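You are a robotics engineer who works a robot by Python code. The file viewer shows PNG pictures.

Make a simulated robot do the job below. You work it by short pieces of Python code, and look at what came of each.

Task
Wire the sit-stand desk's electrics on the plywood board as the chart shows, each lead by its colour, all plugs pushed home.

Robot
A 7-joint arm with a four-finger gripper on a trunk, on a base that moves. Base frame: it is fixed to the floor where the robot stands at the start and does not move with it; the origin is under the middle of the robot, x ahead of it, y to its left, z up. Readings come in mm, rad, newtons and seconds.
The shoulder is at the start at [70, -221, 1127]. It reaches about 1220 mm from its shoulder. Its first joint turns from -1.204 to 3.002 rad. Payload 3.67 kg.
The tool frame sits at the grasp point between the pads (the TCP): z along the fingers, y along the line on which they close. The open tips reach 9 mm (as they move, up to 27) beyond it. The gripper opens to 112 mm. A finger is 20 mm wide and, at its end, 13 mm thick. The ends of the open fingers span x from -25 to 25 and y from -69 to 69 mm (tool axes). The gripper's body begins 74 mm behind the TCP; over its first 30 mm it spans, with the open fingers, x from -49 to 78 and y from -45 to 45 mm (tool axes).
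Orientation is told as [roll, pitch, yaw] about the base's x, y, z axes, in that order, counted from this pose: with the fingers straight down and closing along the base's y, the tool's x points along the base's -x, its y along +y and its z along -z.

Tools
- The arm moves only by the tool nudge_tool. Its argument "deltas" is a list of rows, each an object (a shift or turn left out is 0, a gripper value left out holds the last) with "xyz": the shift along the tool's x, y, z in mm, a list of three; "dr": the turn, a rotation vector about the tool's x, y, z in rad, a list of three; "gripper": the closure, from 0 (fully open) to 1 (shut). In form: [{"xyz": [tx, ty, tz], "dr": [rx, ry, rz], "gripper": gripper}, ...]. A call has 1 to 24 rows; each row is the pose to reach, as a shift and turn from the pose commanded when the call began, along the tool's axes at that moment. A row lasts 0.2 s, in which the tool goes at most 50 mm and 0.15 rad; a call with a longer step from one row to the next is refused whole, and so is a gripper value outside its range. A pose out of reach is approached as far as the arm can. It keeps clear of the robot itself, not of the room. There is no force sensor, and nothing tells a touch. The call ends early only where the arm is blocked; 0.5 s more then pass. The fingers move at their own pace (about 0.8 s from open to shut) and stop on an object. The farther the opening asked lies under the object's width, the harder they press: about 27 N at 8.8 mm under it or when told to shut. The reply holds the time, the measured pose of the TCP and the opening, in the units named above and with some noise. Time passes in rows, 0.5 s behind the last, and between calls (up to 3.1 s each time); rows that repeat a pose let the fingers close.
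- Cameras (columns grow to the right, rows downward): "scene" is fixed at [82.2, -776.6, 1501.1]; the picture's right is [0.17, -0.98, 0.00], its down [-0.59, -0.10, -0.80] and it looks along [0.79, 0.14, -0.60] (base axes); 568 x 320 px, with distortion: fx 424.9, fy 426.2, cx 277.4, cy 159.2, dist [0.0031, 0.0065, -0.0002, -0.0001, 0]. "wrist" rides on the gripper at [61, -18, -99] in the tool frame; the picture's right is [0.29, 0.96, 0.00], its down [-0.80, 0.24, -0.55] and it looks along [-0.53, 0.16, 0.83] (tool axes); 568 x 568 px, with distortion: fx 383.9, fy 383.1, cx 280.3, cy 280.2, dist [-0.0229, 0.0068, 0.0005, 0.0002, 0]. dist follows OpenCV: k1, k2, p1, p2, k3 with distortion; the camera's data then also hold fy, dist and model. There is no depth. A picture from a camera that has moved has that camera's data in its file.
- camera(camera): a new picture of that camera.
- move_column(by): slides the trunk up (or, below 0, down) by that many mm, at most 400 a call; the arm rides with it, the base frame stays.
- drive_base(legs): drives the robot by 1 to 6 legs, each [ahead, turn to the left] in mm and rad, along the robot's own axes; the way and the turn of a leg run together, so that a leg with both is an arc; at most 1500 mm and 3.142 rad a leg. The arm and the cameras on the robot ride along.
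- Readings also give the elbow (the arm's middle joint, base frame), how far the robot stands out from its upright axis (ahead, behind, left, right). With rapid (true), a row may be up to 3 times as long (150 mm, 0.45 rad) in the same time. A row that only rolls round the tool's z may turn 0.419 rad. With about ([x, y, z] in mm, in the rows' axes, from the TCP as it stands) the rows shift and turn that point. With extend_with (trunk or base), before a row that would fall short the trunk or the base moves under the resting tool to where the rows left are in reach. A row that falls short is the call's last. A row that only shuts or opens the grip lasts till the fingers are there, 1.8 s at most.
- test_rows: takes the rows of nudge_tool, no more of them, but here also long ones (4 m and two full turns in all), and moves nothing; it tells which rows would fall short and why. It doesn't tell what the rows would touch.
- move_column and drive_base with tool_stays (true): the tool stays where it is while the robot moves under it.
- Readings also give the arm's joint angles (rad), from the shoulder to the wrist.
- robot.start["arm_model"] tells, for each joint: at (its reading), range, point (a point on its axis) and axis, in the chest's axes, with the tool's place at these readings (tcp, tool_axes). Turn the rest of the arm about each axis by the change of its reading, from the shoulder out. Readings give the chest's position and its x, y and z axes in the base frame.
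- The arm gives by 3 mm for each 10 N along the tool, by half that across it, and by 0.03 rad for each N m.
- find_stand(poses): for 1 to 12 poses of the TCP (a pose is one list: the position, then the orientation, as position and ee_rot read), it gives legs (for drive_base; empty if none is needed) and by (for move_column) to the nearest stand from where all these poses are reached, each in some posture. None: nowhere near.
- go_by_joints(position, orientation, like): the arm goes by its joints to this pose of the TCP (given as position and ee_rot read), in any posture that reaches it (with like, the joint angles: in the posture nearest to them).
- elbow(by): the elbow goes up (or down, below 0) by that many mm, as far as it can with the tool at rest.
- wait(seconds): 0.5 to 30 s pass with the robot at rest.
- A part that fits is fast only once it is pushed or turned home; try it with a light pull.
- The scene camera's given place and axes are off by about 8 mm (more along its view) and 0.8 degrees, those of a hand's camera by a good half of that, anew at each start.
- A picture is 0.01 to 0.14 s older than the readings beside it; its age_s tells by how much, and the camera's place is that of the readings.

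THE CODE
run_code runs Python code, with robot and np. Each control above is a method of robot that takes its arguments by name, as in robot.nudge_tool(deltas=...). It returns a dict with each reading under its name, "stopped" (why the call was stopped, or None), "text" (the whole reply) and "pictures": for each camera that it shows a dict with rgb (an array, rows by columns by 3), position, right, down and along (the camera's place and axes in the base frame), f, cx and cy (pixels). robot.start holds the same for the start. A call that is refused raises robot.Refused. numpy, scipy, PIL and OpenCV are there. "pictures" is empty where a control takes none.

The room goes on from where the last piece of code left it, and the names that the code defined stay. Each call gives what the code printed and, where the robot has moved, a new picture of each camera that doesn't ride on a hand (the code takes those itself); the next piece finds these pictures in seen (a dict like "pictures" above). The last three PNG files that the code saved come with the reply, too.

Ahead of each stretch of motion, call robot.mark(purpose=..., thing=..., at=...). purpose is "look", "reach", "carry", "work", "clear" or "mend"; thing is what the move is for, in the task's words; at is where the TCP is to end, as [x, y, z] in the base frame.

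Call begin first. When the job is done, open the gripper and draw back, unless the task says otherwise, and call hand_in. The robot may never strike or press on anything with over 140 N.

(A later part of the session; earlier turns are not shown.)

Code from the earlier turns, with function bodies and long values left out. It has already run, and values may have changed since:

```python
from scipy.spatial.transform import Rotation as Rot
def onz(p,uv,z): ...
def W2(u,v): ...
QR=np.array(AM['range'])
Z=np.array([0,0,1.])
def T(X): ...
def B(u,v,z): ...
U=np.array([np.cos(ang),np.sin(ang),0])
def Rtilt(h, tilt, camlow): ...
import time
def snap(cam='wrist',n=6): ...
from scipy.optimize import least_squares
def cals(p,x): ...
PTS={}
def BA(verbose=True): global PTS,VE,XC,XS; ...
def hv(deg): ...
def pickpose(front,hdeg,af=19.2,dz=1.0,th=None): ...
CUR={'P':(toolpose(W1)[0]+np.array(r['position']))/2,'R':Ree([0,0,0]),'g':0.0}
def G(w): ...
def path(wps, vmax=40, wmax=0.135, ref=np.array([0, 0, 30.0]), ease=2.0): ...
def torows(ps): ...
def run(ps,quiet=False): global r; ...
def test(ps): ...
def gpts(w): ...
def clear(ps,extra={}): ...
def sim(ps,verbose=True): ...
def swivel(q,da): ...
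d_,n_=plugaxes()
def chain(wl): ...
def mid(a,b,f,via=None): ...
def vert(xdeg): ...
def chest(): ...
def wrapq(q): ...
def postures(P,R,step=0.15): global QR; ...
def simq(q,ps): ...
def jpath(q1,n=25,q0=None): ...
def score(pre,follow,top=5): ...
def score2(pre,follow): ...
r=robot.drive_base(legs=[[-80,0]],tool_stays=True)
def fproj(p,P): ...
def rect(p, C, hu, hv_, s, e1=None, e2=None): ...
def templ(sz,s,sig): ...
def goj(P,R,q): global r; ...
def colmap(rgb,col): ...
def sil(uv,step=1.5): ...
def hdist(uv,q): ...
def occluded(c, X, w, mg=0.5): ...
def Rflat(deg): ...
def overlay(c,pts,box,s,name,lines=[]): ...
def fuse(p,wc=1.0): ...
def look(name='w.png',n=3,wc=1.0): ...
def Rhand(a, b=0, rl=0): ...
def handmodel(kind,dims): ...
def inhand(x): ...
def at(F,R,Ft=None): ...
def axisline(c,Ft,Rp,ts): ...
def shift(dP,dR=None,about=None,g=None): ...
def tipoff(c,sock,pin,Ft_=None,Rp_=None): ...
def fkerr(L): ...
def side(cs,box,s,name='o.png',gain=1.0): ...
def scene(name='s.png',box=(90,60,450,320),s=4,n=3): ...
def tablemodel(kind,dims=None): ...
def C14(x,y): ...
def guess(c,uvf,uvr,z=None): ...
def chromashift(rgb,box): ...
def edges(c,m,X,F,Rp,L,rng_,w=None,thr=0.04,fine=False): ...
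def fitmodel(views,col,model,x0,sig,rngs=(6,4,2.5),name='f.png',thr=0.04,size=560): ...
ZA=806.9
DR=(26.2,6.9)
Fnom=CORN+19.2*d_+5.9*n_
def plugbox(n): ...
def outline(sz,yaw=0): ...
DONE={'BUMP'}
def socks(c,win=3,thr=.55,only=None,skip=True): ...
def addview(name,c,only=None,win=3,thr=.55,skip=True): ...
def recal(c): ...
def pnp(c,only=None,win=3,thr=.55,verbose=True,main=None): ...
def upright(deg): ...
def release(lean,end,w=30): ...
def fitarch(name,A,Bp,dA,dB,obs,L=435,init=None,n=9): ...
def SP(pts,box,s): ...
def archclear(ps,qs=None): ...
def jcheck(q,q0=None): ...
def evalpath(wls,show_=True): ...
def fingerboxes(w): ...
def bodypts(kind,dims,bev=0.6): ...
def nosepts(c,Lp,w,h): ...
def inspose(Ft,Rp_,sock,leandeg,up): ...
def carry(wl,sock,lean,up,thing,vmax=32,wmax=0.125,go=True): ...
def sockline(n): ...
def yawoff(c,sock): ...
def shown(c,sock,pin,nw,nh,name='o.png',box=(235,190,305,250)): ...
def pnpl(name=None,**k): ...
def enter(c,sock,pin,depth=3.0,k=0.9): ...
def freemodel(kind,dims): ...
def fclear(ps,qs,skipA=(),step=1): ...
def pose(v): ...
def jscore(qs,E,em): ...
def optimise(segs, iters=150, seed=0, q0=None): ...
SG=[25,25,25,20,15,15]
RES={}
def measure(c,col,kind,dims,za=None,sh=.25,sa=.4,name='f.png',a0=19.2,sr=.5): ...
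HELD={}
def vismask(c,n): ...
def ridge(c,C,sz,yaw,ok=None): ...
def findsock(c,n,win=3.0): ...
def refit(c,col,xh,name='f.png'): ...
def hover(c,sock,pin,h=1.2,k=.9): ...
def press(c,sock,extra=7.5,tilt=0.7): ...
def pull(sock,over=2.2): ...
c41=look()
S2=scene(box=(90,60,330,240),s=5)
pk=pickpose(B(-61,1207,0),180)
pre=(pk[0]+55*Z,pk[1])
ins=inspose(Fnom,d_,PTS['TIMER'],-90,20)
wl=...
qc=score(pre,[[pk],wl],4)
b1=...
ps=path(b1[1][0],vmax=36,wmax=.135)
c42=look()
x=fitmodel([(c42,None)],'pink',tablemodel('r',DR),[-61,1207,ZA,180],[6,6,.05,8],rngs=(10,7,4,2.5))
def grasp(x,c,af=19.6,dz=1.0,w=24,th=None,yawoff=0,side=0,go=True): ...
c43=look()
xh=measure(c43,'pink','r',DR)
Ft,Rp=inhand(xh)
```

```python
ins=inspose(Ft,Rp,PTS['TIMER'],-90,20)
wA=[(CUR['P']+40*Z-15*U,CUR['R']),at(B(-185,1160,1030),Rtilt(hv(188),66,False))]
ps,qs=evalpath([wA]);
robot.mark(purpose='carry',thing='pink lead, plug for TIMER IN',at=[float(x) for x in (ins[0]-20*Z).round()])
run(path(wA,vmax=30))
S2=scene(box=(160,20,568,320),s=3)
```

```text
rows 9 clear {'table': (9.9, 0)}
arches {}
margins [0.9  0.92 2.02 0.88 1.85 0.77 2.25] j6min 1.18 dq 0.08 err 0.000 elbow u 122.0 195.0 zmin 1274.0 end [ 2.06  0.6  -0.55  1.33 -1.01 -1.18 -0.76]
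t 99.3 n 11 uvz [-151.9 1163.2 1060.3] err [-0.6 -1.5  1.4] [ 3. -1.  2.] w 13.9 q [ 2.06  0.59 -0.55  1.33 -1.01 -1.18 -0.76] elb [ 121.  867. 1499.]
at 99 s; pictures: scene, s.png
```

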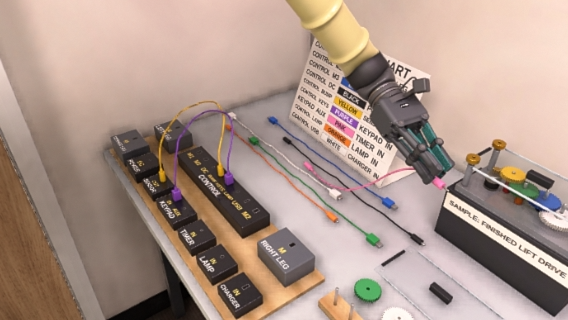

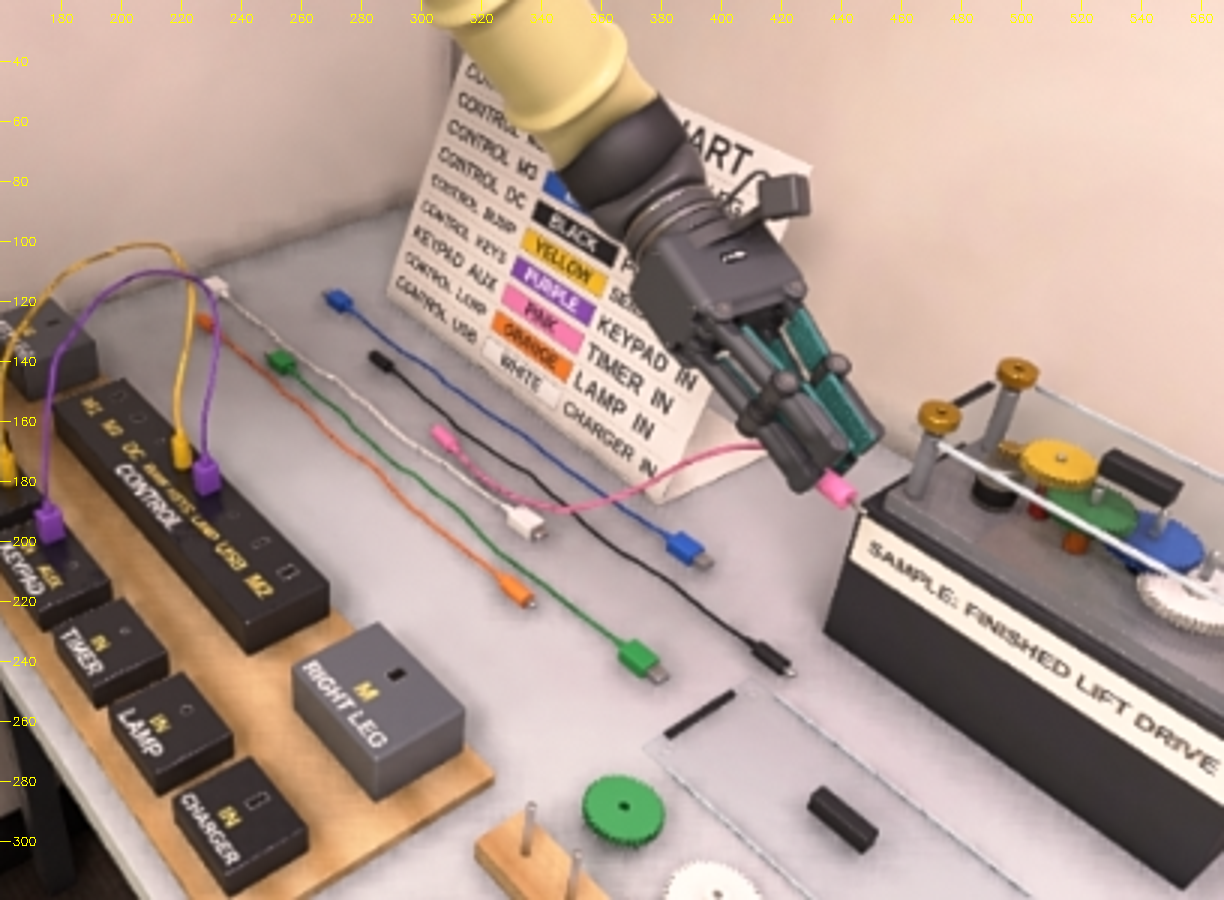

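```python
print(T(onz(S2,SP([(445,438)],(160,20),3)[0],807)))
b1=optimise([dict(via=[([-20,970,975,230,35,0],[20,20,15,15,15,15]),([115,860,925,262,-10,0],[10,10,10,10,10,12])],end=[(ins[0]+22*Z,ins[1]),ins],trim=(0,3))],120)
ps=path(b1[1][0],vmax=34,wmax=.13);clear(ps);test(ps)
run(ps+[ps[-1]])
c44=pnp(look(),main='TIMER');X,ax=tipoff(c44,'TIMER',14)
side([c43,c44],(225,180,305,320),6,'o2.png',gain=1.4)
S2=scene(box=(90,60,450,320),s=4)
```

```text
[ 221.643 1201.461  807.   ]
score 0.17 [[-20.0, 970.0, 975.0, 230.0, 36.0, 0.0], [115.0, 860.0, 926.0, 262.0, -10.0, 0.0]]
   rows,mg,j6,dq,elbow u,u,z,(box,arch) [19.0, 0.09, 0.1, 0.22, 31.0, 254.0, 1501.0, (90, 128)]
rows 20 clear {'front': (23.6, 19)}
every row is in reach
t 104.5 n 21 uvz [143.4 817.6 896.3] err [-1.1  0.3  1.4] [ 3.  3. -1.] w 13.9 q [ 2.16  0.32 -0.4   2.4  -0.09  0.62  0.42] elb [ 248.  800. 1570.] 
pnp shift [ 0.29  0.91 -0.15] [-0.2 -0.4  1. ] {'AUX': [0.0, -0.1], 'TIMER': [-0.0, -0.0], 'LAMP': [0.1, 0.5]}
tip [0.09 0.83 7.16] axis [ 0.003 -0.004 -1.   ]
at 105 s; pictures: scene, w.png, o2.png, s.png
```

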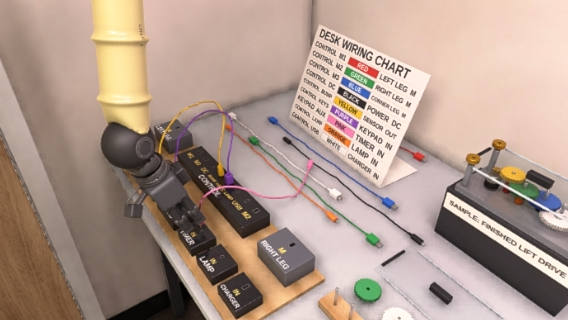

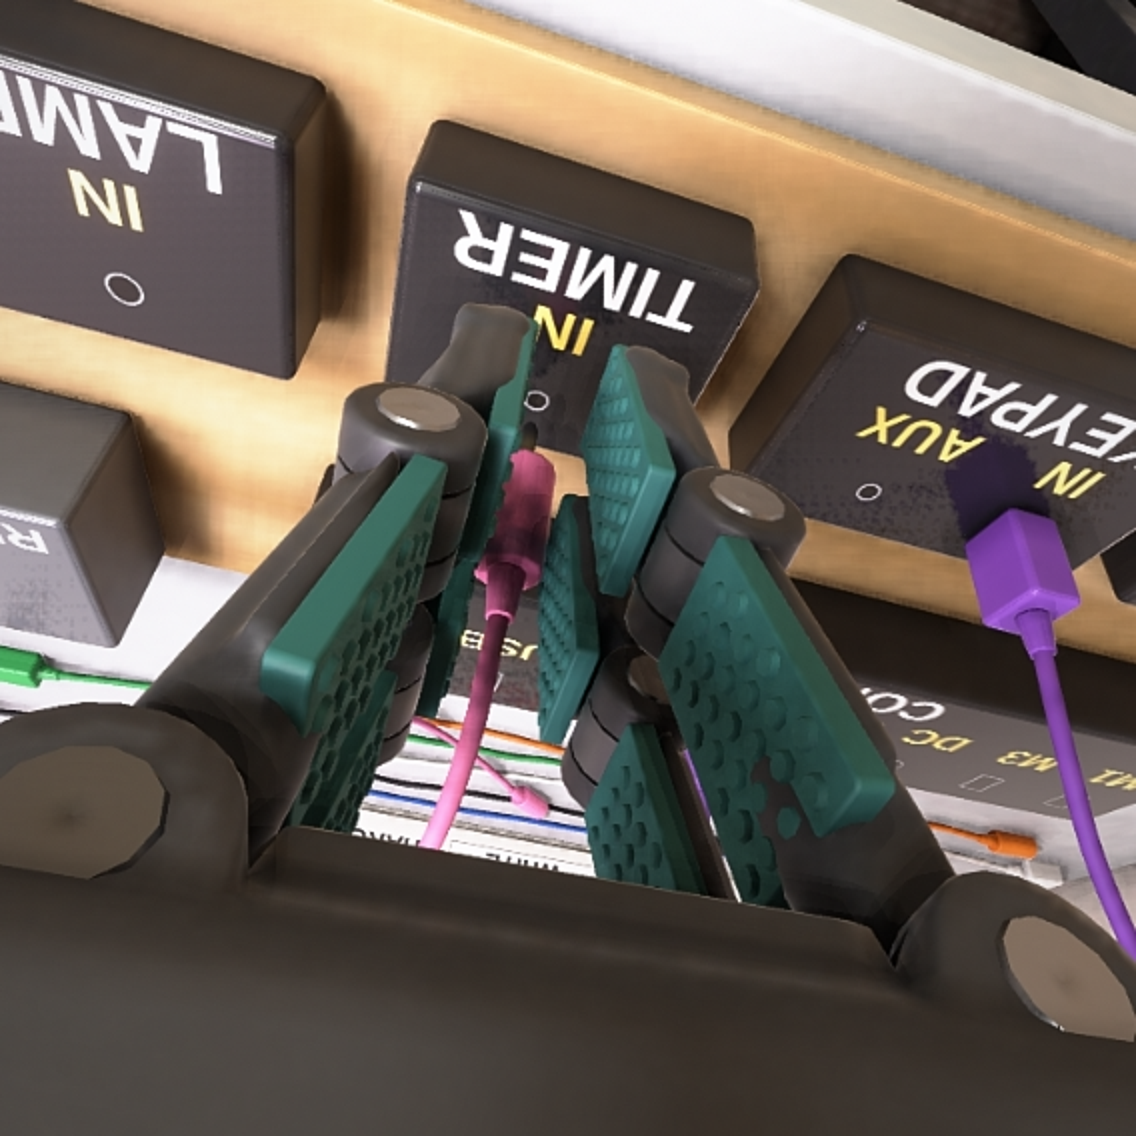

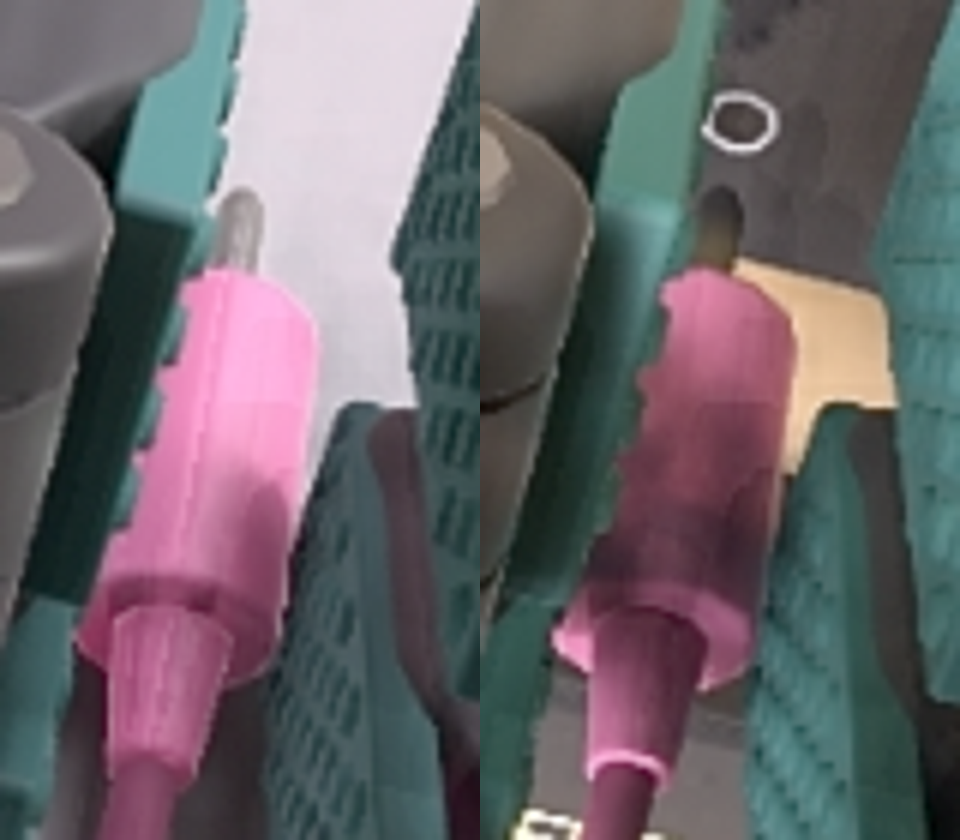

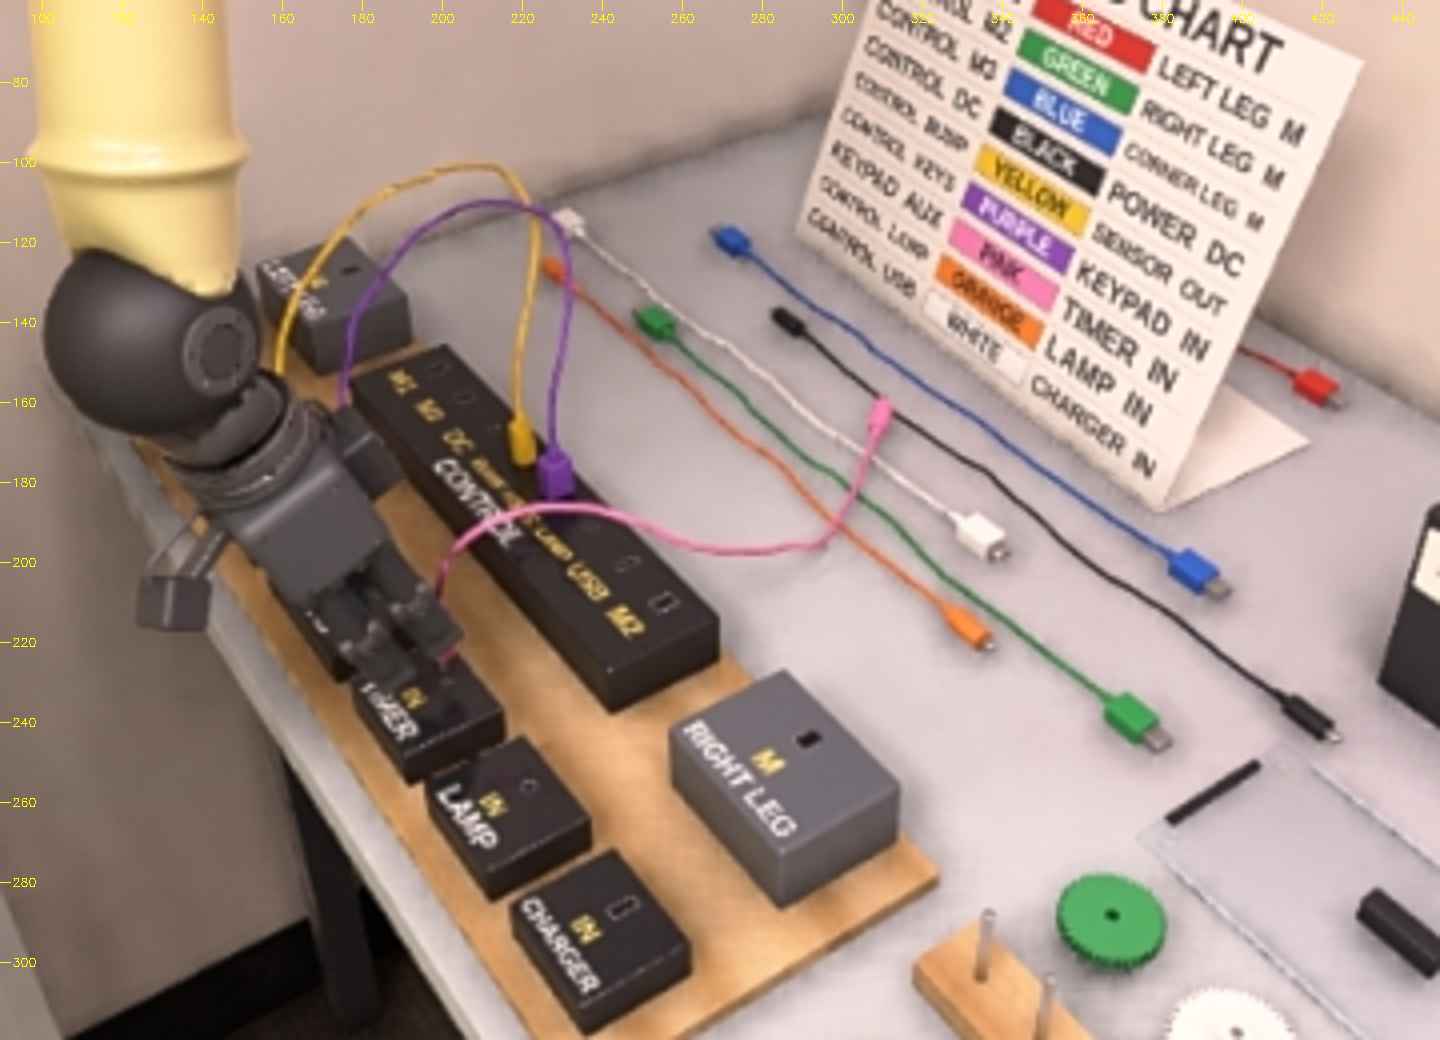

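```python
robot.mark(purpose='work',thing='pink plug into TIMER IN',at=[float(x) for x in (CUR['P']-21*Z).round()])
c45,X=enter(c44,'TIMER',14,depth=3.5)
side([c44,c45],(225,170,305,320),6,gain=1.5)
```

```text
tip [0.09 0.83 7.16] axis [ 0.003 -0.004 -1.   ]
t 105.6 n 4 uvz [145.1 817.  886.9] err [0.7 0.4 2.6] [-7.  2. -1.] w 13.9 q [ 2.13  0.32 -0.38  2.4  -0.07  0.65  0.42] elb [ 253.  808. 1557.] 
pnp shift [ 0.39  0.14 -0.23] [ 0.  -0.3  0.6] {'AUX': [0.0, -0.2], 'LAMP': [0.1, 0.1]}
tip [ 1.12 -0.26 -2.02] axis [ 0.001  0.006 -1.   ]
at 106 s; pictures: scene, o.png
```

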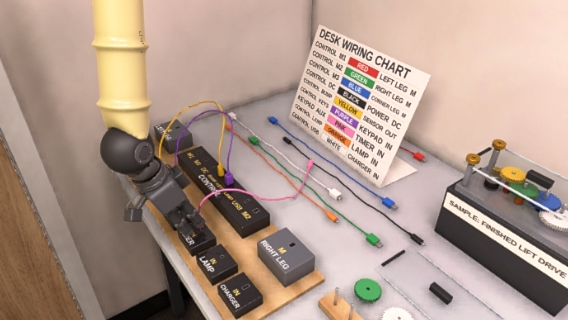

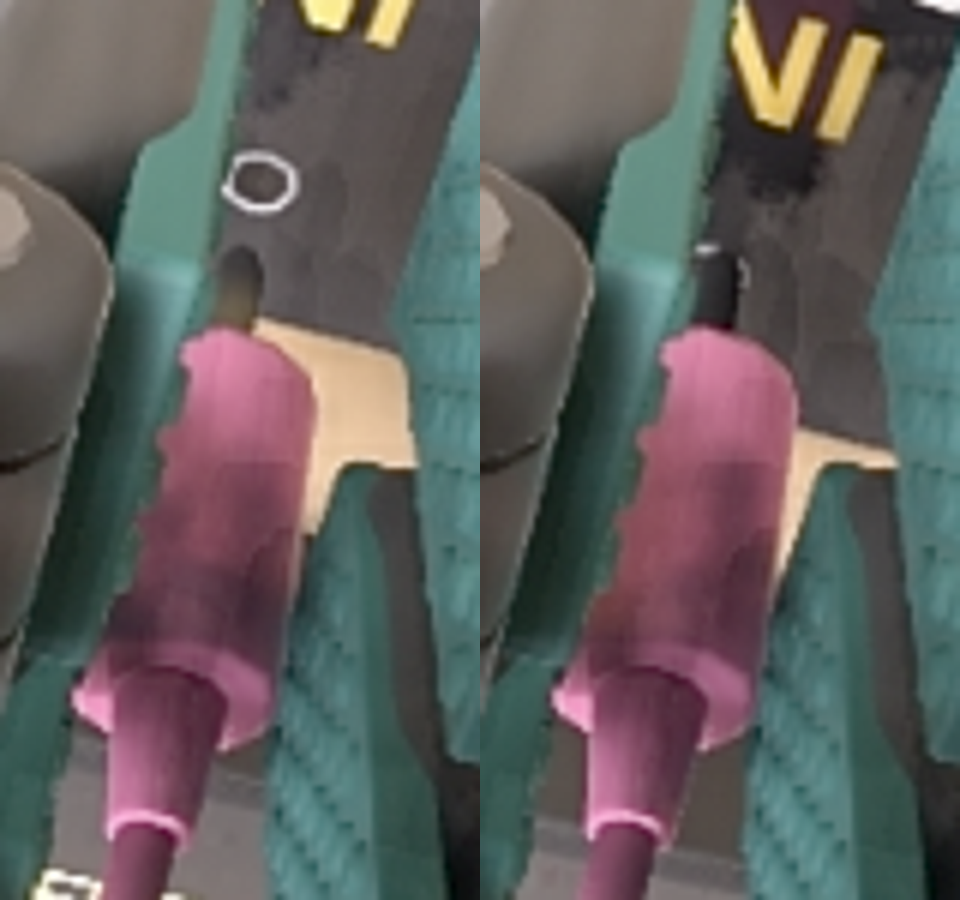

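```python
run([shift(-1.1*U+.3*Z),shift(-1.1*U-3*Z)])
c46=pnpl();X,ax=tipoff(c46,'TIMER',14)
side([c45,c46],(225,170,305,320),6,gain=1.5)
```

```text
t 106.3 n 2 uvz [144.1 817.7 882.3] err [0.8 1.2 1. ] [-2.  3. -1.] w 13.9 q [ 2.12  0.32 -0.38  2.39 -0.08  0.65  0.42] elb [ 252.  812. 1554.] 
pnp shift [ 0.51 -0.09 -0.4 ] [ 0.1 -0.2  0.6] {'AUX': [0.0, -0.2], 'LAMP': [0.1, 0.1]}
tip [ 0.31 -0.46 -6.42] axis [ 0.002  0.001 -1.   ]
at 106 s; pictures: scene, o.png
```

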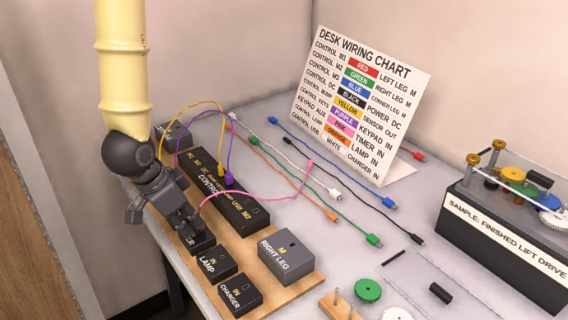

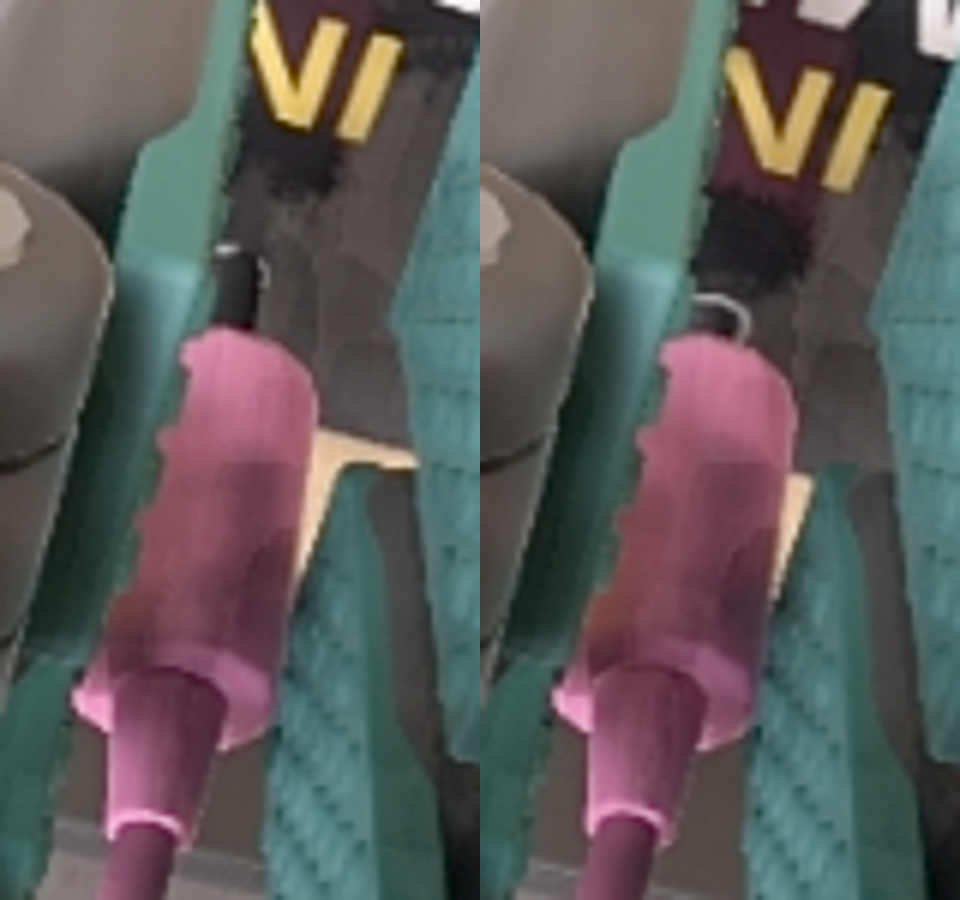

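```python
c47=press(c46,'TIMER',7.5,0.3)
c48=pull('TIMER',1.6)
side([c47,c48],(225,170,305,320),6,gain=1.6)
```

```text
tip [ 0.28 -0.48  7.58] axis [ 0.002  0.001 -1.   ]
t 107.4 n 4 uvz [144.2 816.3 872.5] err [ 0.9 -0.5  5. ] [-22.   7.   3.] w 13.9 q [ 2.09  0.33 -0.37  2.38 -0.07  0.68  0.42] elb [ 253.  815. 1540.] 
pnp shift [ 0.05 -0.07 -0.32] [ 0.1 -0.7  0.7] {'AUX': [0.0, -0.3], 'LAMP': [-0.0, 0.2]}
tip [ 0.19 -0.48 -0.87] axis [ 0.006  0.016 -1.   ]
t 108.0 n 2 uvz [144.3 816.8 872.9] err [ 1.   0.2 -2.2] [1. 1. 1.] w 13.9 q [ 2.1   0.33 -0.38  2.38 -0.08  0.65  0.42] elb [ 249.  816. 1544.] 
pnp shift [ 0.42 -0.16  0.46] [-0.  -0.   0.4] {'AUX': [0.1, -0.0], 'LAMP': [-0.0, 0.1]}
tip [ 0.19 -0.53 -0.98] axis [ 0.002 -0.002 -1.   ]
at 108 s; pictures: scene, o.png
```

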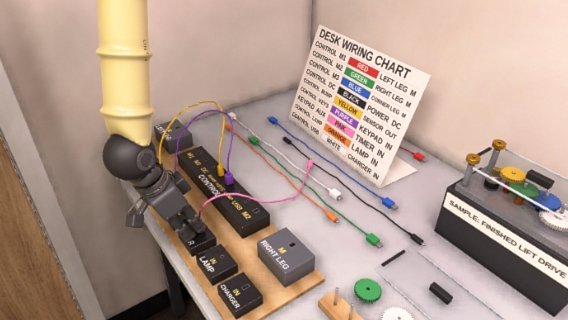

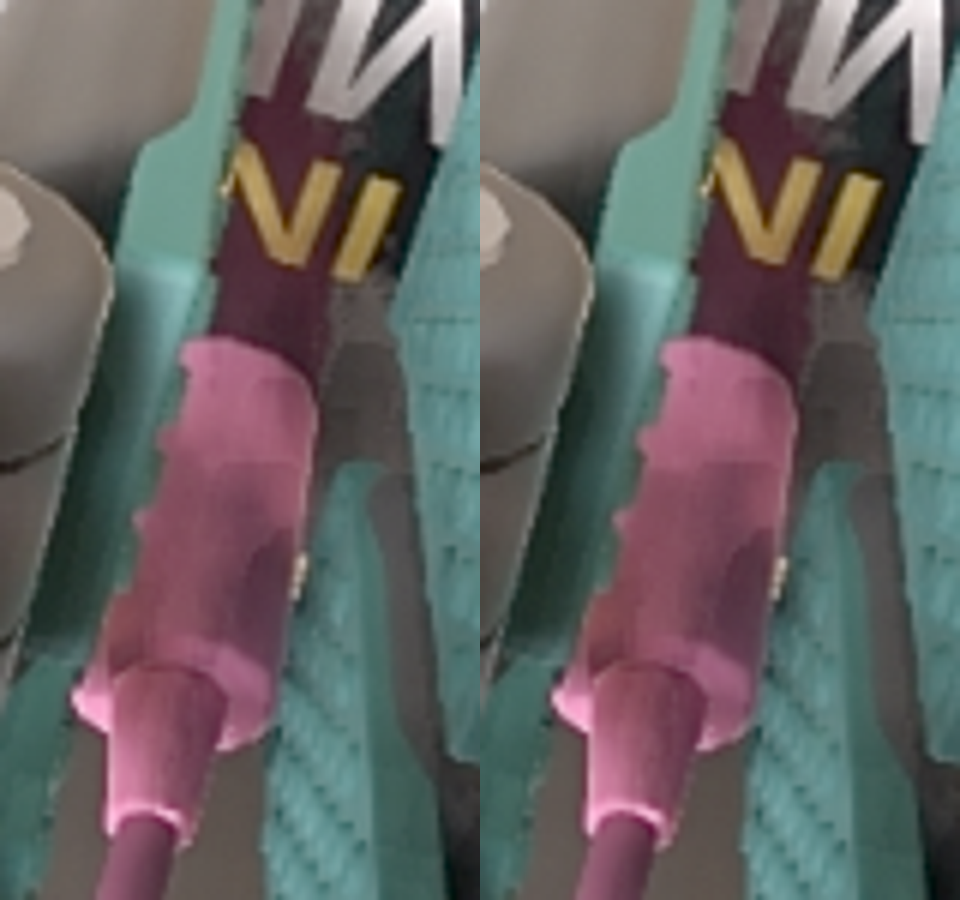

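```python
DONE.add('TIMER');plugbox('TIMER');HELD.clear()
S2=cals(snap('scene',3),XS)
xl=fitmodel([(c48,None),(S2,None)],'pink',tablemodel('r',DR),[232,1218,ZA,40],[10,10,.3,10],rngs=(7,5,3),name='f.png')
h=hv(xl[3])
fitarch('pink',PTS['TIMER']+35*Z,B(*xl[:3])-35*h,Z,-h,[(S2,SP([(445,575),(470,540),(520,520),(580,518),(650,538),(720,552),(790,552),(825,538),(850,495),(870,450)],(90,60),4))],init=[B(144,880,930),B(135,970,910),B(110,1050,840),B(130,1120,806),B(170,1165,805)])
pk=pickpose(B(xl[0],xl[1],0),xl[3]);pre=(pk[0]+55*Z,pk[1]);ins=inspose(Fnom,d_,PTS['AUX'],-90,20);clear([(*pk,G(24))])
st=[(CUR['P']+28*Z+18*hv(-90),CUR['R'])]
for a1,a2 in((-50,10),(200,100)):
    RES[a1]=optimise([dict(start=st,via=[([120,870,1000,a1,-5,0],SG),([170,1100,960,a2,45,0],SG)],end=[pre],trim=(3,3)),dict(via=[],end=[pk],trim=(9,9)),
     dict(start=[(pk[0]+50*Z,pk[1])],via=[([170,1080,1030,-20,45,0],SG),([170,920,1060,-75,10,0],[10,15,10,12,15,20]),([220,850,960,-90,-15,0],[8,8,15,10,12,12])],end=[(ins[0]+25*Z,ins[1]),ins],skip=('pink',),trim=(2,3))],70)
```

```text
fit [ 235.49 1220.74  806.79   49.16] n [29, 14] med px 0.58
pink [[144.0, 845.0, 873.0], [148.0, 860.0, 906.0], [151.0, 893.0, 921.0], [142.0, 929.0, 913.0], [132.0, 963.0, 893.0], [127.0, 994.0, 870.0], [126.0, 1026.0, 848.0], [129.0, 1061.0, 830.0], [140.0, 1096.0, 817.0], [160.0, 1129.0, 809.0], [184.0, 1160.0, 807.0], [209.0, 1191.0, 807.0]] cost 28.8
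rows 1 clear {'table': (1.0, 0), 'ctl': (39.7, 0)}
score -1.36 [[125.0, 877.0, 1048.0, -32.0, -1.0, 29.0], [129.0, 1097.0, 925.0, -12.0, 50.0, -9.0], [160.0, 1085.0, 1034.0, -25.0, 43.0, 3.0], [163.0, 918.0, 1088.0, -75.0, 3.0, 12.0], [228.0, 852.0, 954.0, -91.0, -19.0, -2.0]]
   rows,mg,j6,dq,elbow u,u,z,(box,arch) [29.0, 0.07, 0.08, 0.45, -236.0, 325.0, 1332.0, (56, 21)]
   rows,mg,j6,dq,elbow u,u,z,(box,arch) [4.0, 0.66, 0.57, 0.06, -160.0, -123.0, 1315.0, None]
   rows,mg,j6,dq,elbow u,u,z,(box,arch) [31.0, 0.11, 0.09, 0.63, -226.0, 376.0, 1320.0, (65, 22)]
score -3.89 [[91.0, 888.0, 1020.0, 197.0, -1.0, 5.0], [112.0, 1127.0, 906.0, 47.0, 45.0, 34.0], [172.0, 1103.0, 1047.0, -29.0, 45.0, -9.0], [173.0, 943.0, 1075.0, -75.0, 4.0, 15.0], [230.0, 875.0, 954.0, -90.0, -32.0, 13.0]]
   rows,mg,j6,dq,elbow u,u,z,(box,arch) [40.0, 0.04, 0.0, 0.23, -22.0, 252.0, 1409.0, (52, 20)]
   rows,mg,j6,dq,elbow u,u,z,(box,arch) [4.0, 0.24, 1.2, 0.04, 186.0, 187.0, 1357.0, None]
   rows,mg,j6,dq,elbow u,u,z,(box,arch) [31.0, 0.0, 0.07, 0.25, 186.0, 401.0, 1365.0, (67, 8)]
at 108 s; pictures: f.png
```

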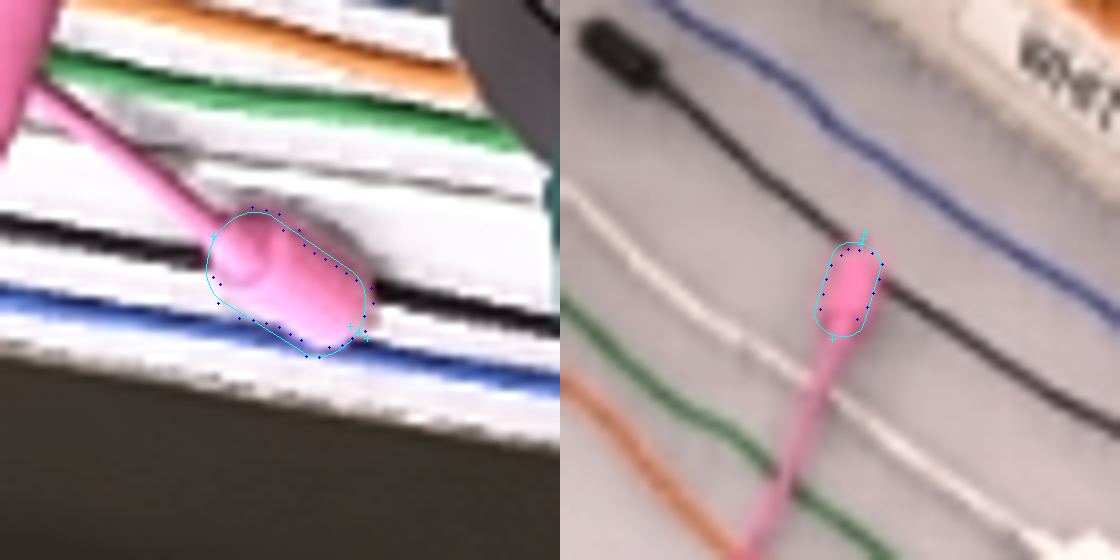

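```python
wlc=[(pk[0]+50*Z,pk[1]),pose([175,1090,1010,-15,45,0]),pose([175,920,1040,-75,8,0]),pose([222,850,950,-90,-15,0]),(ins[0]+25*Z,ins[1]),ins]
for end in ([110,830,1010,-90,-15,0],[100,860,1060,-70,0,0]):
    ps=release(-90,[pose(end)],w=26);qs,E,em=simq(np.array(r['joint angles']),ps);print('withdraw',qs[-1].round(2),em,jscore(qs,E,em))
    rs_=r;r=dict(r);r['joint angles']=qs[-1]
    qc=score(pre,[[pk],wlc],4)
    for q in qc[:3]:jcheck(q)
    r=rs_
```

```text
withdraw [ 2.62  0.28 -0.61  2.51 -0.24  0.22  0.38] 0.004822075929067848 (np.float64(0.7362580258388802), (np.float64(0.0), np.float64(0.22), np.float64(0.1), np.float64(145.0), np.float64(253.0), np.float64(1543.0)))
-0.32 [ 1.98  0.98 -0.03  1.6   2.26 -0.84 -0.04] mg 0.12 j6 0.11 dq 0.25 elbow u -67..216 zmin 1362 end [ 2.2   0.45 -0.14  2.35  0.45  0.62 -0.1 ]
-0.36 [ 1.97  0.88 -0.13  1.6   2.3  -0.92  0.05] mg 0.12 j6 0.13 dq 0.29 elbow u -6..258 zmin 1371 end [ 2.22  0.58 -0.08  2.35  0.57  0.69 -0.31]
-0.43 [ 1.98  1.08  0.08  1.6   2.23 -0.75 -0.14] mg 0.12 j6 0.10 dq 0.29 elbow u -132..237 zmin 1350 end [ 2.18  0.34 -0.19  2.35  0.33  0.57  0.09]
-0.52 [ 1.94  0.77 -0.22  1.6   2.35 -1.    0.14] mg 0.12 j6 0.18 dq 0.43 elbow u 51..309 zmin 1374 end [ 2.23  0.72 -0.01  2.35  0.66  0.77 -0.5 ]
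rows 25 clear {'board': (32.5, 18), 'ctl': (-2.3, 17), 'front': (32.6, 12), 'pBUMP': (-6.8, 16), 'pKEYS': (3.8, 15), 'pKIN': (10.9, 12), 'pTIMER': (22.5, 9)}
arches {'yellow': (-17, 17, 'fingers'), 'purple': (-11, 19, 'body'), 'pink': (6, 8, 'fingers')}
tip [[110.0, 839.0, 1028.0], [120.0, 855.0, 966.0], [162.0, 864.0, 909.0], [226.0, 891.0, 867.0], [284.0, 960.0, 847.0], [295.0, 1074.0, 846.0], [223.0, 1206.0, 856.0]] elbow u -40.0 145.0
rows 25 clear {'board': (31.6, 18), 'ctl': (-3.0, 17), 'front': (36.3, 13), 'pBUMP': (-6.1, 16), 'pKEYS': (-4.3, 16), 'pKIN': (18.3, 13), 'pTIMER': (18.5, 10)}
arches {'yellow': (-18, 16, 'fingers'), 'purple': (-20, 17, 'fingers'), 'pink': (1, 8, 'fingers')}
tip [[110.0, 839.0, 1028.0], [110.0, 856.0, 969.0], [146.0, 864.0, 913.0], [208.0, 892.0, 870.0], [267.0, 962.0, 847.0], [283.0, 1076.0, 844.0], [223.0, 1206.0, 856.0]] elbow u 8.0 145.0
rows 25 clear {'board': (32.6, 17), 'ctl': (-2.5, 17), 'front': (27.1, 12), 'pBUMP': (-5.6, 17), 'pKEYS': (2.0, 19), 'pKIN': (4.4, 12), 'pTIMER': (28.2, 8)}
arches {'yellow': (-24, 17, 'fingers'), 'purple': (-18, 19, 'body'), 'pink': (13, 7, 'fingers')}
tip [[110.0, 839.0, 1028.0], [130.0, 855.0, 962.0], [179.0, 862.0, 903.0], [246.0, 888.0, 863.0], [303.0, 957.0, 846.0], [307.0, 1072.0, 847.0], [223.0, 1206.0, 856.0]] elbow u -85.0 145.0
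withdraw [ 2.77  0.33 -0.64  2.31 -0.08 -0.33  0.5 ] 3.79494643337899e-05 (np.float64(0.5752452005196171), (np.float64(0.05), np.float64(0.06), np.float64(0.15), np.float64(78.0), np.float64(253.0), np.float64(1543.0)))
-0.27 [ 1.98  0.98 -0.03  1.6   2.26 -0.84 -0.04] mg 0.12 j6 0.11 dq 0.25 elbow u -67..216 zmin 1362 end [ 2.2   0.45 -0.14  2.35  0.45  0.62 -0.1 ]
-0.31 [ 1.97  0.87 -0.13  1.6   2.3  -0.92  0.05] mg 0.12 j6 0.13 dq 0.29 elbow u -6..258 zmin 1371 end [ 2.22  0.58 -0.08  2.35  0.57  0.69 -0.31]
-0.38 [ 1.98  1.08  0.08  1.6   2.23 -0.75 -0.14] mg 0.12 j6 0.10 dq 0.29 elbow u -131..237 zmin 1350 end [ 2.18  0.34 -0.19  2.35  0.33  0.57  0.09]
-0.47 [ 1.94  0.77 -0.22  1.6   2.35 -1.    0.14] mg 0.12 j6 0.18 dq 0.43 elbow u 51..309 zmin 1374 end [ 2.23  0.72 -0.01  2.35  0.66  0.77 -0.5 ]
rows 25 clear {}
arches {'yellow': (-20, 15, 'fingers'), 'purple': (-20, 16, 'fingers')}
tip [[96.0, 872.0, 1076.0], [160.0, 883.0, 1020.0], [230.0, 904.0, 973.0], [291.0, 948.0, 938.0], [323.0, 1019.0, 910.0], [305.0, 1111.0, 884.0], [223.0, 1206.0, 856.0]] elbow u -40.0 79.0
rows 25 clear {'pBUMP': (33.2, 15)}
arches {'yellow': (-25, 15, 'fingers'), 'purple': (-22, 16, 'fingers')}
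tip [[96.0, 872.0, 1076.0], [152.0, 883.0, 1023.0], [217.0, 905.0, 977.0], [276.0, 949.0, 940.0], [309.0, 1020.0, 910.0], [296.0, 1112.0, 883.0], [223.0, 1206.0, 856.0]] elbow u 8.0 85.0
rows 25 clear {}
arches {'yellow': (-23, 16, 'fingers'), 'purple': (-14, 16, 'fingers')}
tip [[96.0, 872.0, 1076.0], [169.0, 883.0, 1016.0], [246.0, 903.0, 969.0], [309.0, 945.0, 935.0], [339.0, 1016.0, 910.0], [315.0, 1110.0, 885.0], [223.0, 1206.0, 856.0]] elbow u -85.0 78.0
at 108 s; pictures: none, as the robot has not moved
```

```python
def jscore(qs,E,em):
    mg=np.minimum(qs-QR[:,0],QR[:,1]-qs).min();j6=np.abs(qs[:,5]).min();dq=np.abs(np.diff(qs,axis=0)).max()
    return min(mg,.15)*6+min(j6,.3)*1.5-max(0,E[:,0].max()-400)/40-max(0,1150-E[:,2].min())/60-30*em-max(0,dq-.2)*6,(round(mg,2),round(j6,2),round(dq,2),E[:,0].min().round(),E[:,0].max().round(),E[:,2].min().round())
t0=time.time();RS=[]
for sd,(v1,v2) in enumerate([([100,870,1030,-60,-5,0],[140,1090,960,10,45,0]),([60,880,1030,-70,10,0],[110,1090,960,0,40,-25]),([110,850,1050,-30,20,0],[160,1090,980,20,50,0])]):
    RS.append(optimise([dict(start=st,via=[(v1,SG),(v2,SG)],end=[pre],trim=(3,3)),dict(via=[],end=[pk],trim=(9,9)),
     dict(start=[(pk[0]+50*Z,pk[1])],via=[([160,1085,1010,0,45,0],SG),([165,920,1050,-65,8,0],[10,15,10,15,15,20]),([222,850,955,-90,-15,0],[8,8,15,10,12,12])],end=[(ins[0]+25*Z,ins[1]),ins],skip=('pink',),trim=(2,3))],110,sd))
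print(time.time()-t0)
```

```text
score -4.27 [[107.0, 833.0, 1092.0, -45.0, 18.0, 9.0], [113.0, 1100.0, 932.0, -17.0, 53.0, -1.0], [136.0, 1036.0, 1004.0, 14.0, 36.0, 9.0], [168.0, 918.0, 1070.0, -76.0, 21.0, -1.0], [219.0, 864.0, 987.0, -85.0, -28.0, 11.0]]
   rows,mg,j6,dq,elbow u,u,z,(box,arch) [29.0, 0.07, 0.05, 0.53, -238.0, 252.0, 1314.0, (66, 35)]
   rows,mg,j6,dq,elbow u,u,z,(box,arch) [4.0, 0.65, 0.51, 0.05, -182.0, -147.0, 1297.0, None]
   rows,mg,j6,dq,elbow u,u,z,(box,arch) [33.0, 0.11, 0.08, 0.24, -346.0, -154.0, 1264.0, (67, 24)]
score -4.6 [[95.0, 848.0, 968.0, -93.0, 11.0, 4.0], [71.0, 1063.0, 972.0, 17.0, 38.0, -22.0], [74.0, 1091.0, 1008.0, 8.0, 45.0, -7.0], [160.0, 925.0, 1021.0, -63.0, 1.0, -14.0], [245.0, 839.0, 963.0, -86.0, -14.0, -6.0]]
   rows,mg,j6,dq,elbow u,u,z,(box,arch) [31.0, 0.0, 0.12, 0.38, -236.0, 252.0, 1342.0, (65, 25)]
   rows,mg,j6,dq,elbow u,u,z,(box,arch) [4.0, 0.66, 0.58, 0.06, -155.0, -118.0, 1319.0, None]
   rows,mg,j6,dq,elbow u,u,z,(box,arch) [29.0, 0.1, 0.01, 0.25, -373.0, -125.0, 1218.0, (71, 21)]
score -4.89 [[134.0, 877.0, 1063.0, -5.0, -14.0, 28.0], [173.0, 1109.0, 996.0, -6.0, 70.0, 27.0], [120.0, 1089.0, 974.0, -3.0, 31.0, -6.0], [166.0, 910.0, 1040.0, -85.0, 49.0, 26.0], [198.0, 841.0, 945.0, -93.0, -10.0, 11.0]]
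   rows,mg,j6,dq,elbow u,u,z,(box,arch) [37.0, 0.06, 0.06, 0.28, -139.0, 383.0, 1375.0, (50, 18)]
   rows,mg,j6,dq,elbow u,u,z,(box,arch) [4.0, 0.65, 0.69, 0.07, -110.0, -79.0, 1341.0, None]
   rows,mg,j6,dq,elbow u,u,z,(box,arch) [36.0, 0.14, 0.01, 0.33, -196.0, 323.0, 1346.0, (61, 24)]
96.29064059257507
at 108 s; pictures: none, as the robot has not moved
```

```python
def slerpR(R0,R1,f,long=False):
    v=Rot.from_matrix(R0.T@R1).as_rotvec();a=np.linalg.norm(v)
    if long:v=v*(1-2*np.pi/a)
    return R0@Rot.from_rotvec(v*f).as_matrix()
def ori(R):
    # (heading, tilt, side tilt) for pose()
    y=R[:,1];best=None
    def f(x): return Rot.from_matrix((Rtilt(hv(x[0]),x[1],False)@Rot.from_euler('x',x[2],degrees=True).as_matrix()).T@R).as_rotvec()
    for h0 in(0,90,180,-90):
        s=least_squares(f,[h0,20,0])
        if s.cost<1e-8 and abs(s.x[2])<90 and abs(s.x[1])<120:return s.x.round().tolist()
Ra=CUR['R'];Rb_=pre[1]
v=[[110,860,1010]+ori(slerpR(Ra,Rb_,.2)),[150,1090,970]+ori(slerpR(Ra,Rb_,.75))]
v2=[[150,1090,1010]+ori(slerpR(Rb_,ins[1],.3)),[160,920,1040]+ori(slerpR(Rb_,ins[1],.7)),[220,850,955]+ori(slerpR(Rb_,ins[1],.95))];print(v,v2)
b1=optimise([dict(start=st,via=[(a,SG) for a in v],end=[pre],trim=(3,3)),dict(via=[],end=[pk],trim=(9,9)),
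     dict(start=[(pk[0]+50*Z,pk[1])],via=[(v2[0],SG),(v2[1],[10,15,10,15,15,20]),(v2[2],[8,8,15,10,12,12])],end=[(ins[0]+25*Z,ins[1]),ins],skip=('pink',),trim=(2,3))],110,sd)
```

```text
[[110, 860, 1010, -64.0, -9.0, -19.0], [150, 1090, 970, -7.0, 48.0, -35.0]] [[150, 1090, 1010, -14.0, 42.0, -36.0], [160, 920, 1040, -53.0, -0.0, -26.0], [220, 850, 955, -83.0, -19.0, -5.0]]
score -5.0 [[110.0, 840.0, 1010.0, -92.0, 1.0, 5.0], [157.0, 1158.0, 922.0, -6.0, 61.0, -15.0], [131.0, 1128.0, 984.0, -18.0, 45.0, -41.0], [158.0, 936.0, 1033.0, -40.0, 4.0, -49.0], [235.0, 817.0, 941.0, -93.0, -17.0, -13.0]]
   rows,mg,j6,dq,elbow u,u,z,(box,arch) [28.0, 0.06, 0.09, 0.52, -263.0, 252.0, 1317.0, (73, 34)]
   rows,mg,j6,dq,elbow u,u,z,(box,arch) [4.0, 0.65, 0.52, 0.05, -180.0, -145.0, 1300.0, None]
   rows,mg,j6,dq,elbow u,u,z,(box,arch) [27.0, 0.0, 0.03, 0.2, -407.0, -151.0, 1246.0, (67, 38)]
at 108 s; pictures: none, as the robot has not moved
```

```python
def jsearch(ends,mids,follow,w=26,lean=-90,top=3,first=None):
    global r
    out=[];rs_=r;sv=dict(CUR)
    for end in ends:
        ps=release(lean,[pose(end)],w=w) if first is None else first(end);qs,E,em=simq(np.array(rs_['joint angles']),ps);q0=qs[-1];s0=jscore(qs,E,em)[0]
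        for mid in mids:
            Pm,Rm=pose(mid);CUR['P'],CUR['R']=Pm,Rm;p2=chain(follow);CUR.update(sv)
            for q in postures(Pm,Rm,0.25):
                q2,E2,em=simq(q,p2);s2,i2=jscore(q2,E2,em)
                if s2<-1.5:continue
                jp,Ej=jpath(q,q0=q0);mb,ma=fclear(jp,[q0+(q-q0)*t for t in np.linspace(0,1,25)])
                out.append((s0+s2-max(0,30-mb)/5-max(0,30-ma)/10-.3*np.abs(q-q0).max()-.04*(len(ps)+len(p2))-max(0,Ej[:,0].max()-420)/40,end,mid,q,[float(a) for a in i2],round(mb),round(ma)))
    out.sort(key=lambda x:-x[0])
    for o in out[:top]:print(round(o[0],2),o[1],o[2],o[3].round(2),*o[4:])
    return out
t0=time.time()
out=jsearch([[60,830,1000,-90,-15,0],[20,860,1030,-90,-5,0]],[[100,1130,990,49,65,0],[60,1100,1030,45,60,0],[140,1160,960,49,69,0]],[[pre],[pk],wlc]);print(time.time()-t0)
```

```text
-1.85 [20, 860, 1030, -90, -5, 0] [60, 1100, 1030, 45, 60, 0] [ 2.66  0.78 -0.86  1.99  1.9  -0.89  0.27] [0.12, 0.11, 0.25, -81.0, 223.0, 1364.0] 146 86
-1.89 [20, 860, 1030, -90, -5, 0] [100, 1130, 990, 49, 65, 0] [ 2.55  0.88 -0.69  1.94  2.1  -0.91  0.1 ] [0.12, 0.11, 0.25, -84.0, 226.0, 1365.0] 109 42
-2.1 [60, 830, 1000, -90, -15, 0] [60, 1100, 1030, 45, 60, 0] [ 2.59  0.73 -0.86  1.99  1.92 -0.96  0.3 ] [0.12, 0.13, 0.28, -46.0, 252.0, 1370.0] 112 67
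21.904236793518066
at 108 s; pictures: none, as the robot has not moved
```

```python
o=out[1]
ps=release(-90,[pose(o[1])],w=26);clear(ps[2:]);archclear(ps[3:])
robot.mark(purpose='clear',thing='pink plug in TIMER IN',at=[float(x) for x in ps[-1][0].round()])
run(ps)
S2=scene(box=(90,60,450,320),s=4)
jcheck(o[3])
```

```text
rows 10 clear {'board': (33.6, 0), 'front': (8.8, 0), 'pTIMER': (5.0, 0)}
arches {'pink': (14, 0, 'fingers')}
t 111.1 n 12 uvz [  18.8  845.  1070.7] err [-1.2  1.3 -0.8] [0. 4. 2.] w 26.0 q [ 2.83  0.47 -0.8   2.36 -0.37 -0.16  0.25] elb [   3.  675. 1750.] 
rows 25 clear {}
arches {}
tip [[18.0, 872.0, 1047.0], [28.0, 865.0, 1017.0], [59.0, 868.0, 995.0], [99.0, 895.0, 983.0], [129.0, 951.0, 980.0], [129.0, 1030.0, 983.0], [86.0, 1115.0, 986.0]] elbow u -86.0 -0.0
at 111 s; pictures: scene, s.png
```

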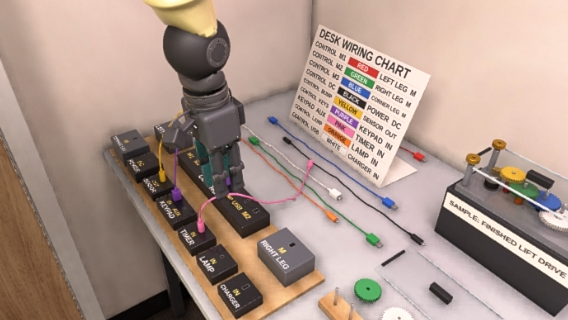

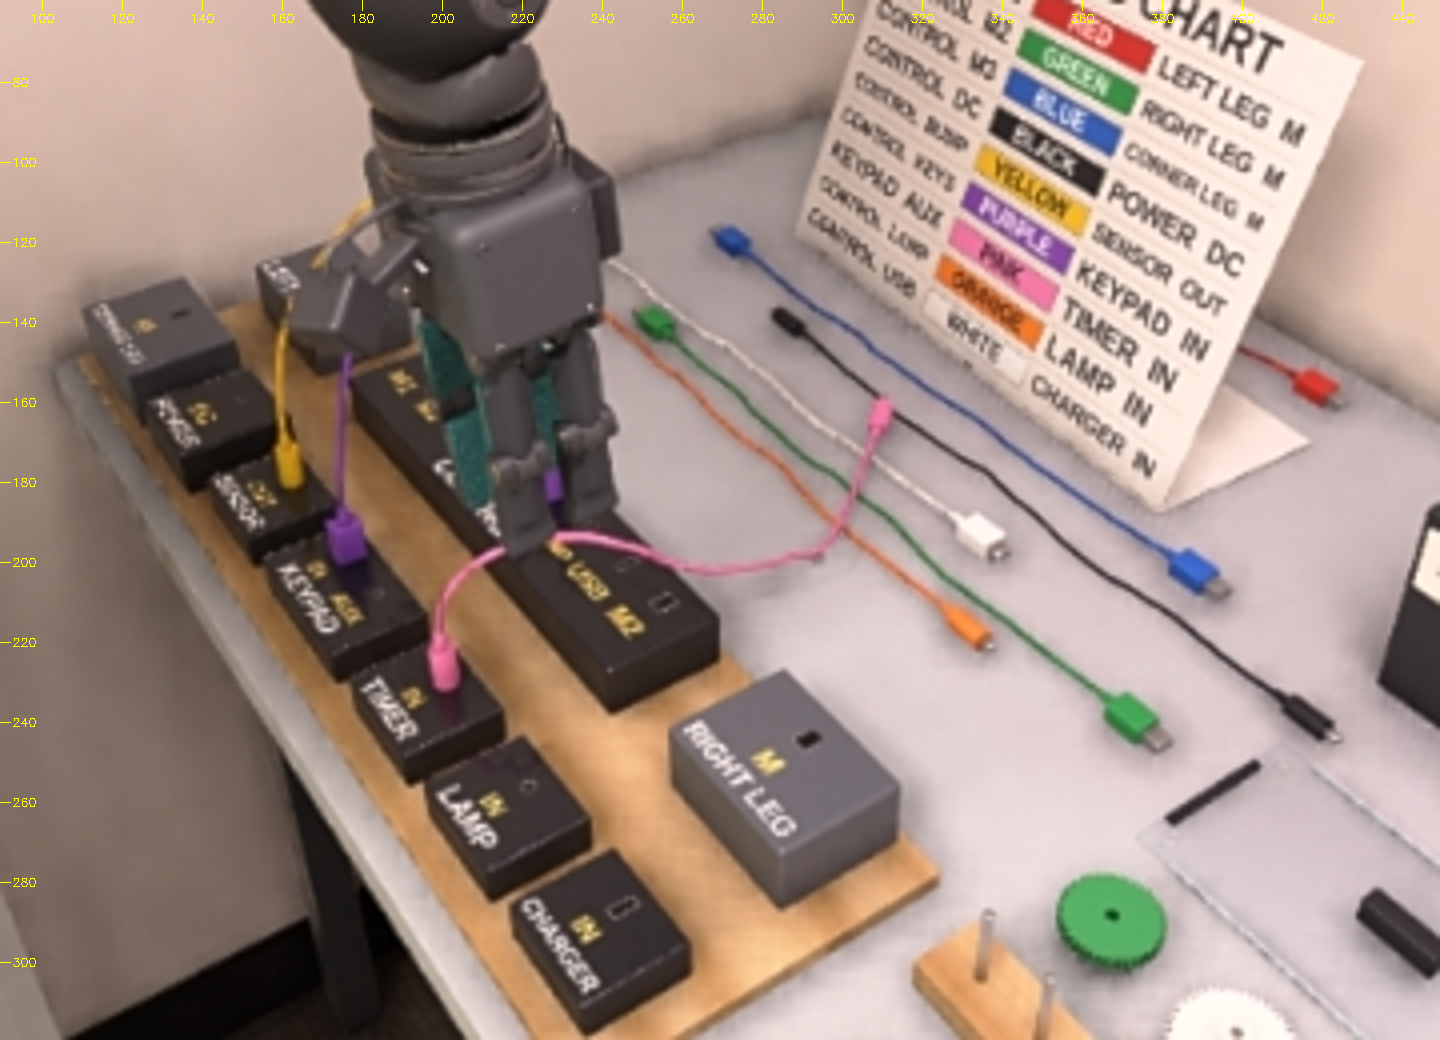

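```python
robot.mark(purpose='reach',thing='pink lead, loose plug',at=[float(x) for x in pk[0].round()])
Pm,Rm=pose(o[2]);goj(Pm,Rm,o[3])
ps=path([pre],vmax=36);clear(ps);archclear(ps);run(ps)
c49=look()
x=fitmodel([(c49,None)],'pink',freemodel('r',DR),[*xl[:2],ZA,xl[3],0,0],[6,6,.1,8,.01,1],rngs=(10,7,4,2.5))
```

```text
t 115.9 uvz [  78.5 1105.5 1017.6] err [ 0.4  0.8 -1.9] [-1. -0. -2.] w 26.0 q [ 2.57  0.88 -0.69  1.95  2.1  -0.89  0.09] elb [ -93.  809. 1572.] 
rows 8 clear {}
arches {}
t 118.0 n 8 uvz [ 211.4 1194.3  890.3] err [-0.9  0.4  1.3] [ 2. -4. -0.] w 26.0 q [ 1.99  0.95 -0.06  1.6   2.28 -0.86 -0.02] elb [ -27.  882. 1414.] 
fit [ 235.68 1220.64  806.89   47.71    0.     -0.17] n [88] med px 0.13
at 118 s; pictures: scene, w.png, f.png
```

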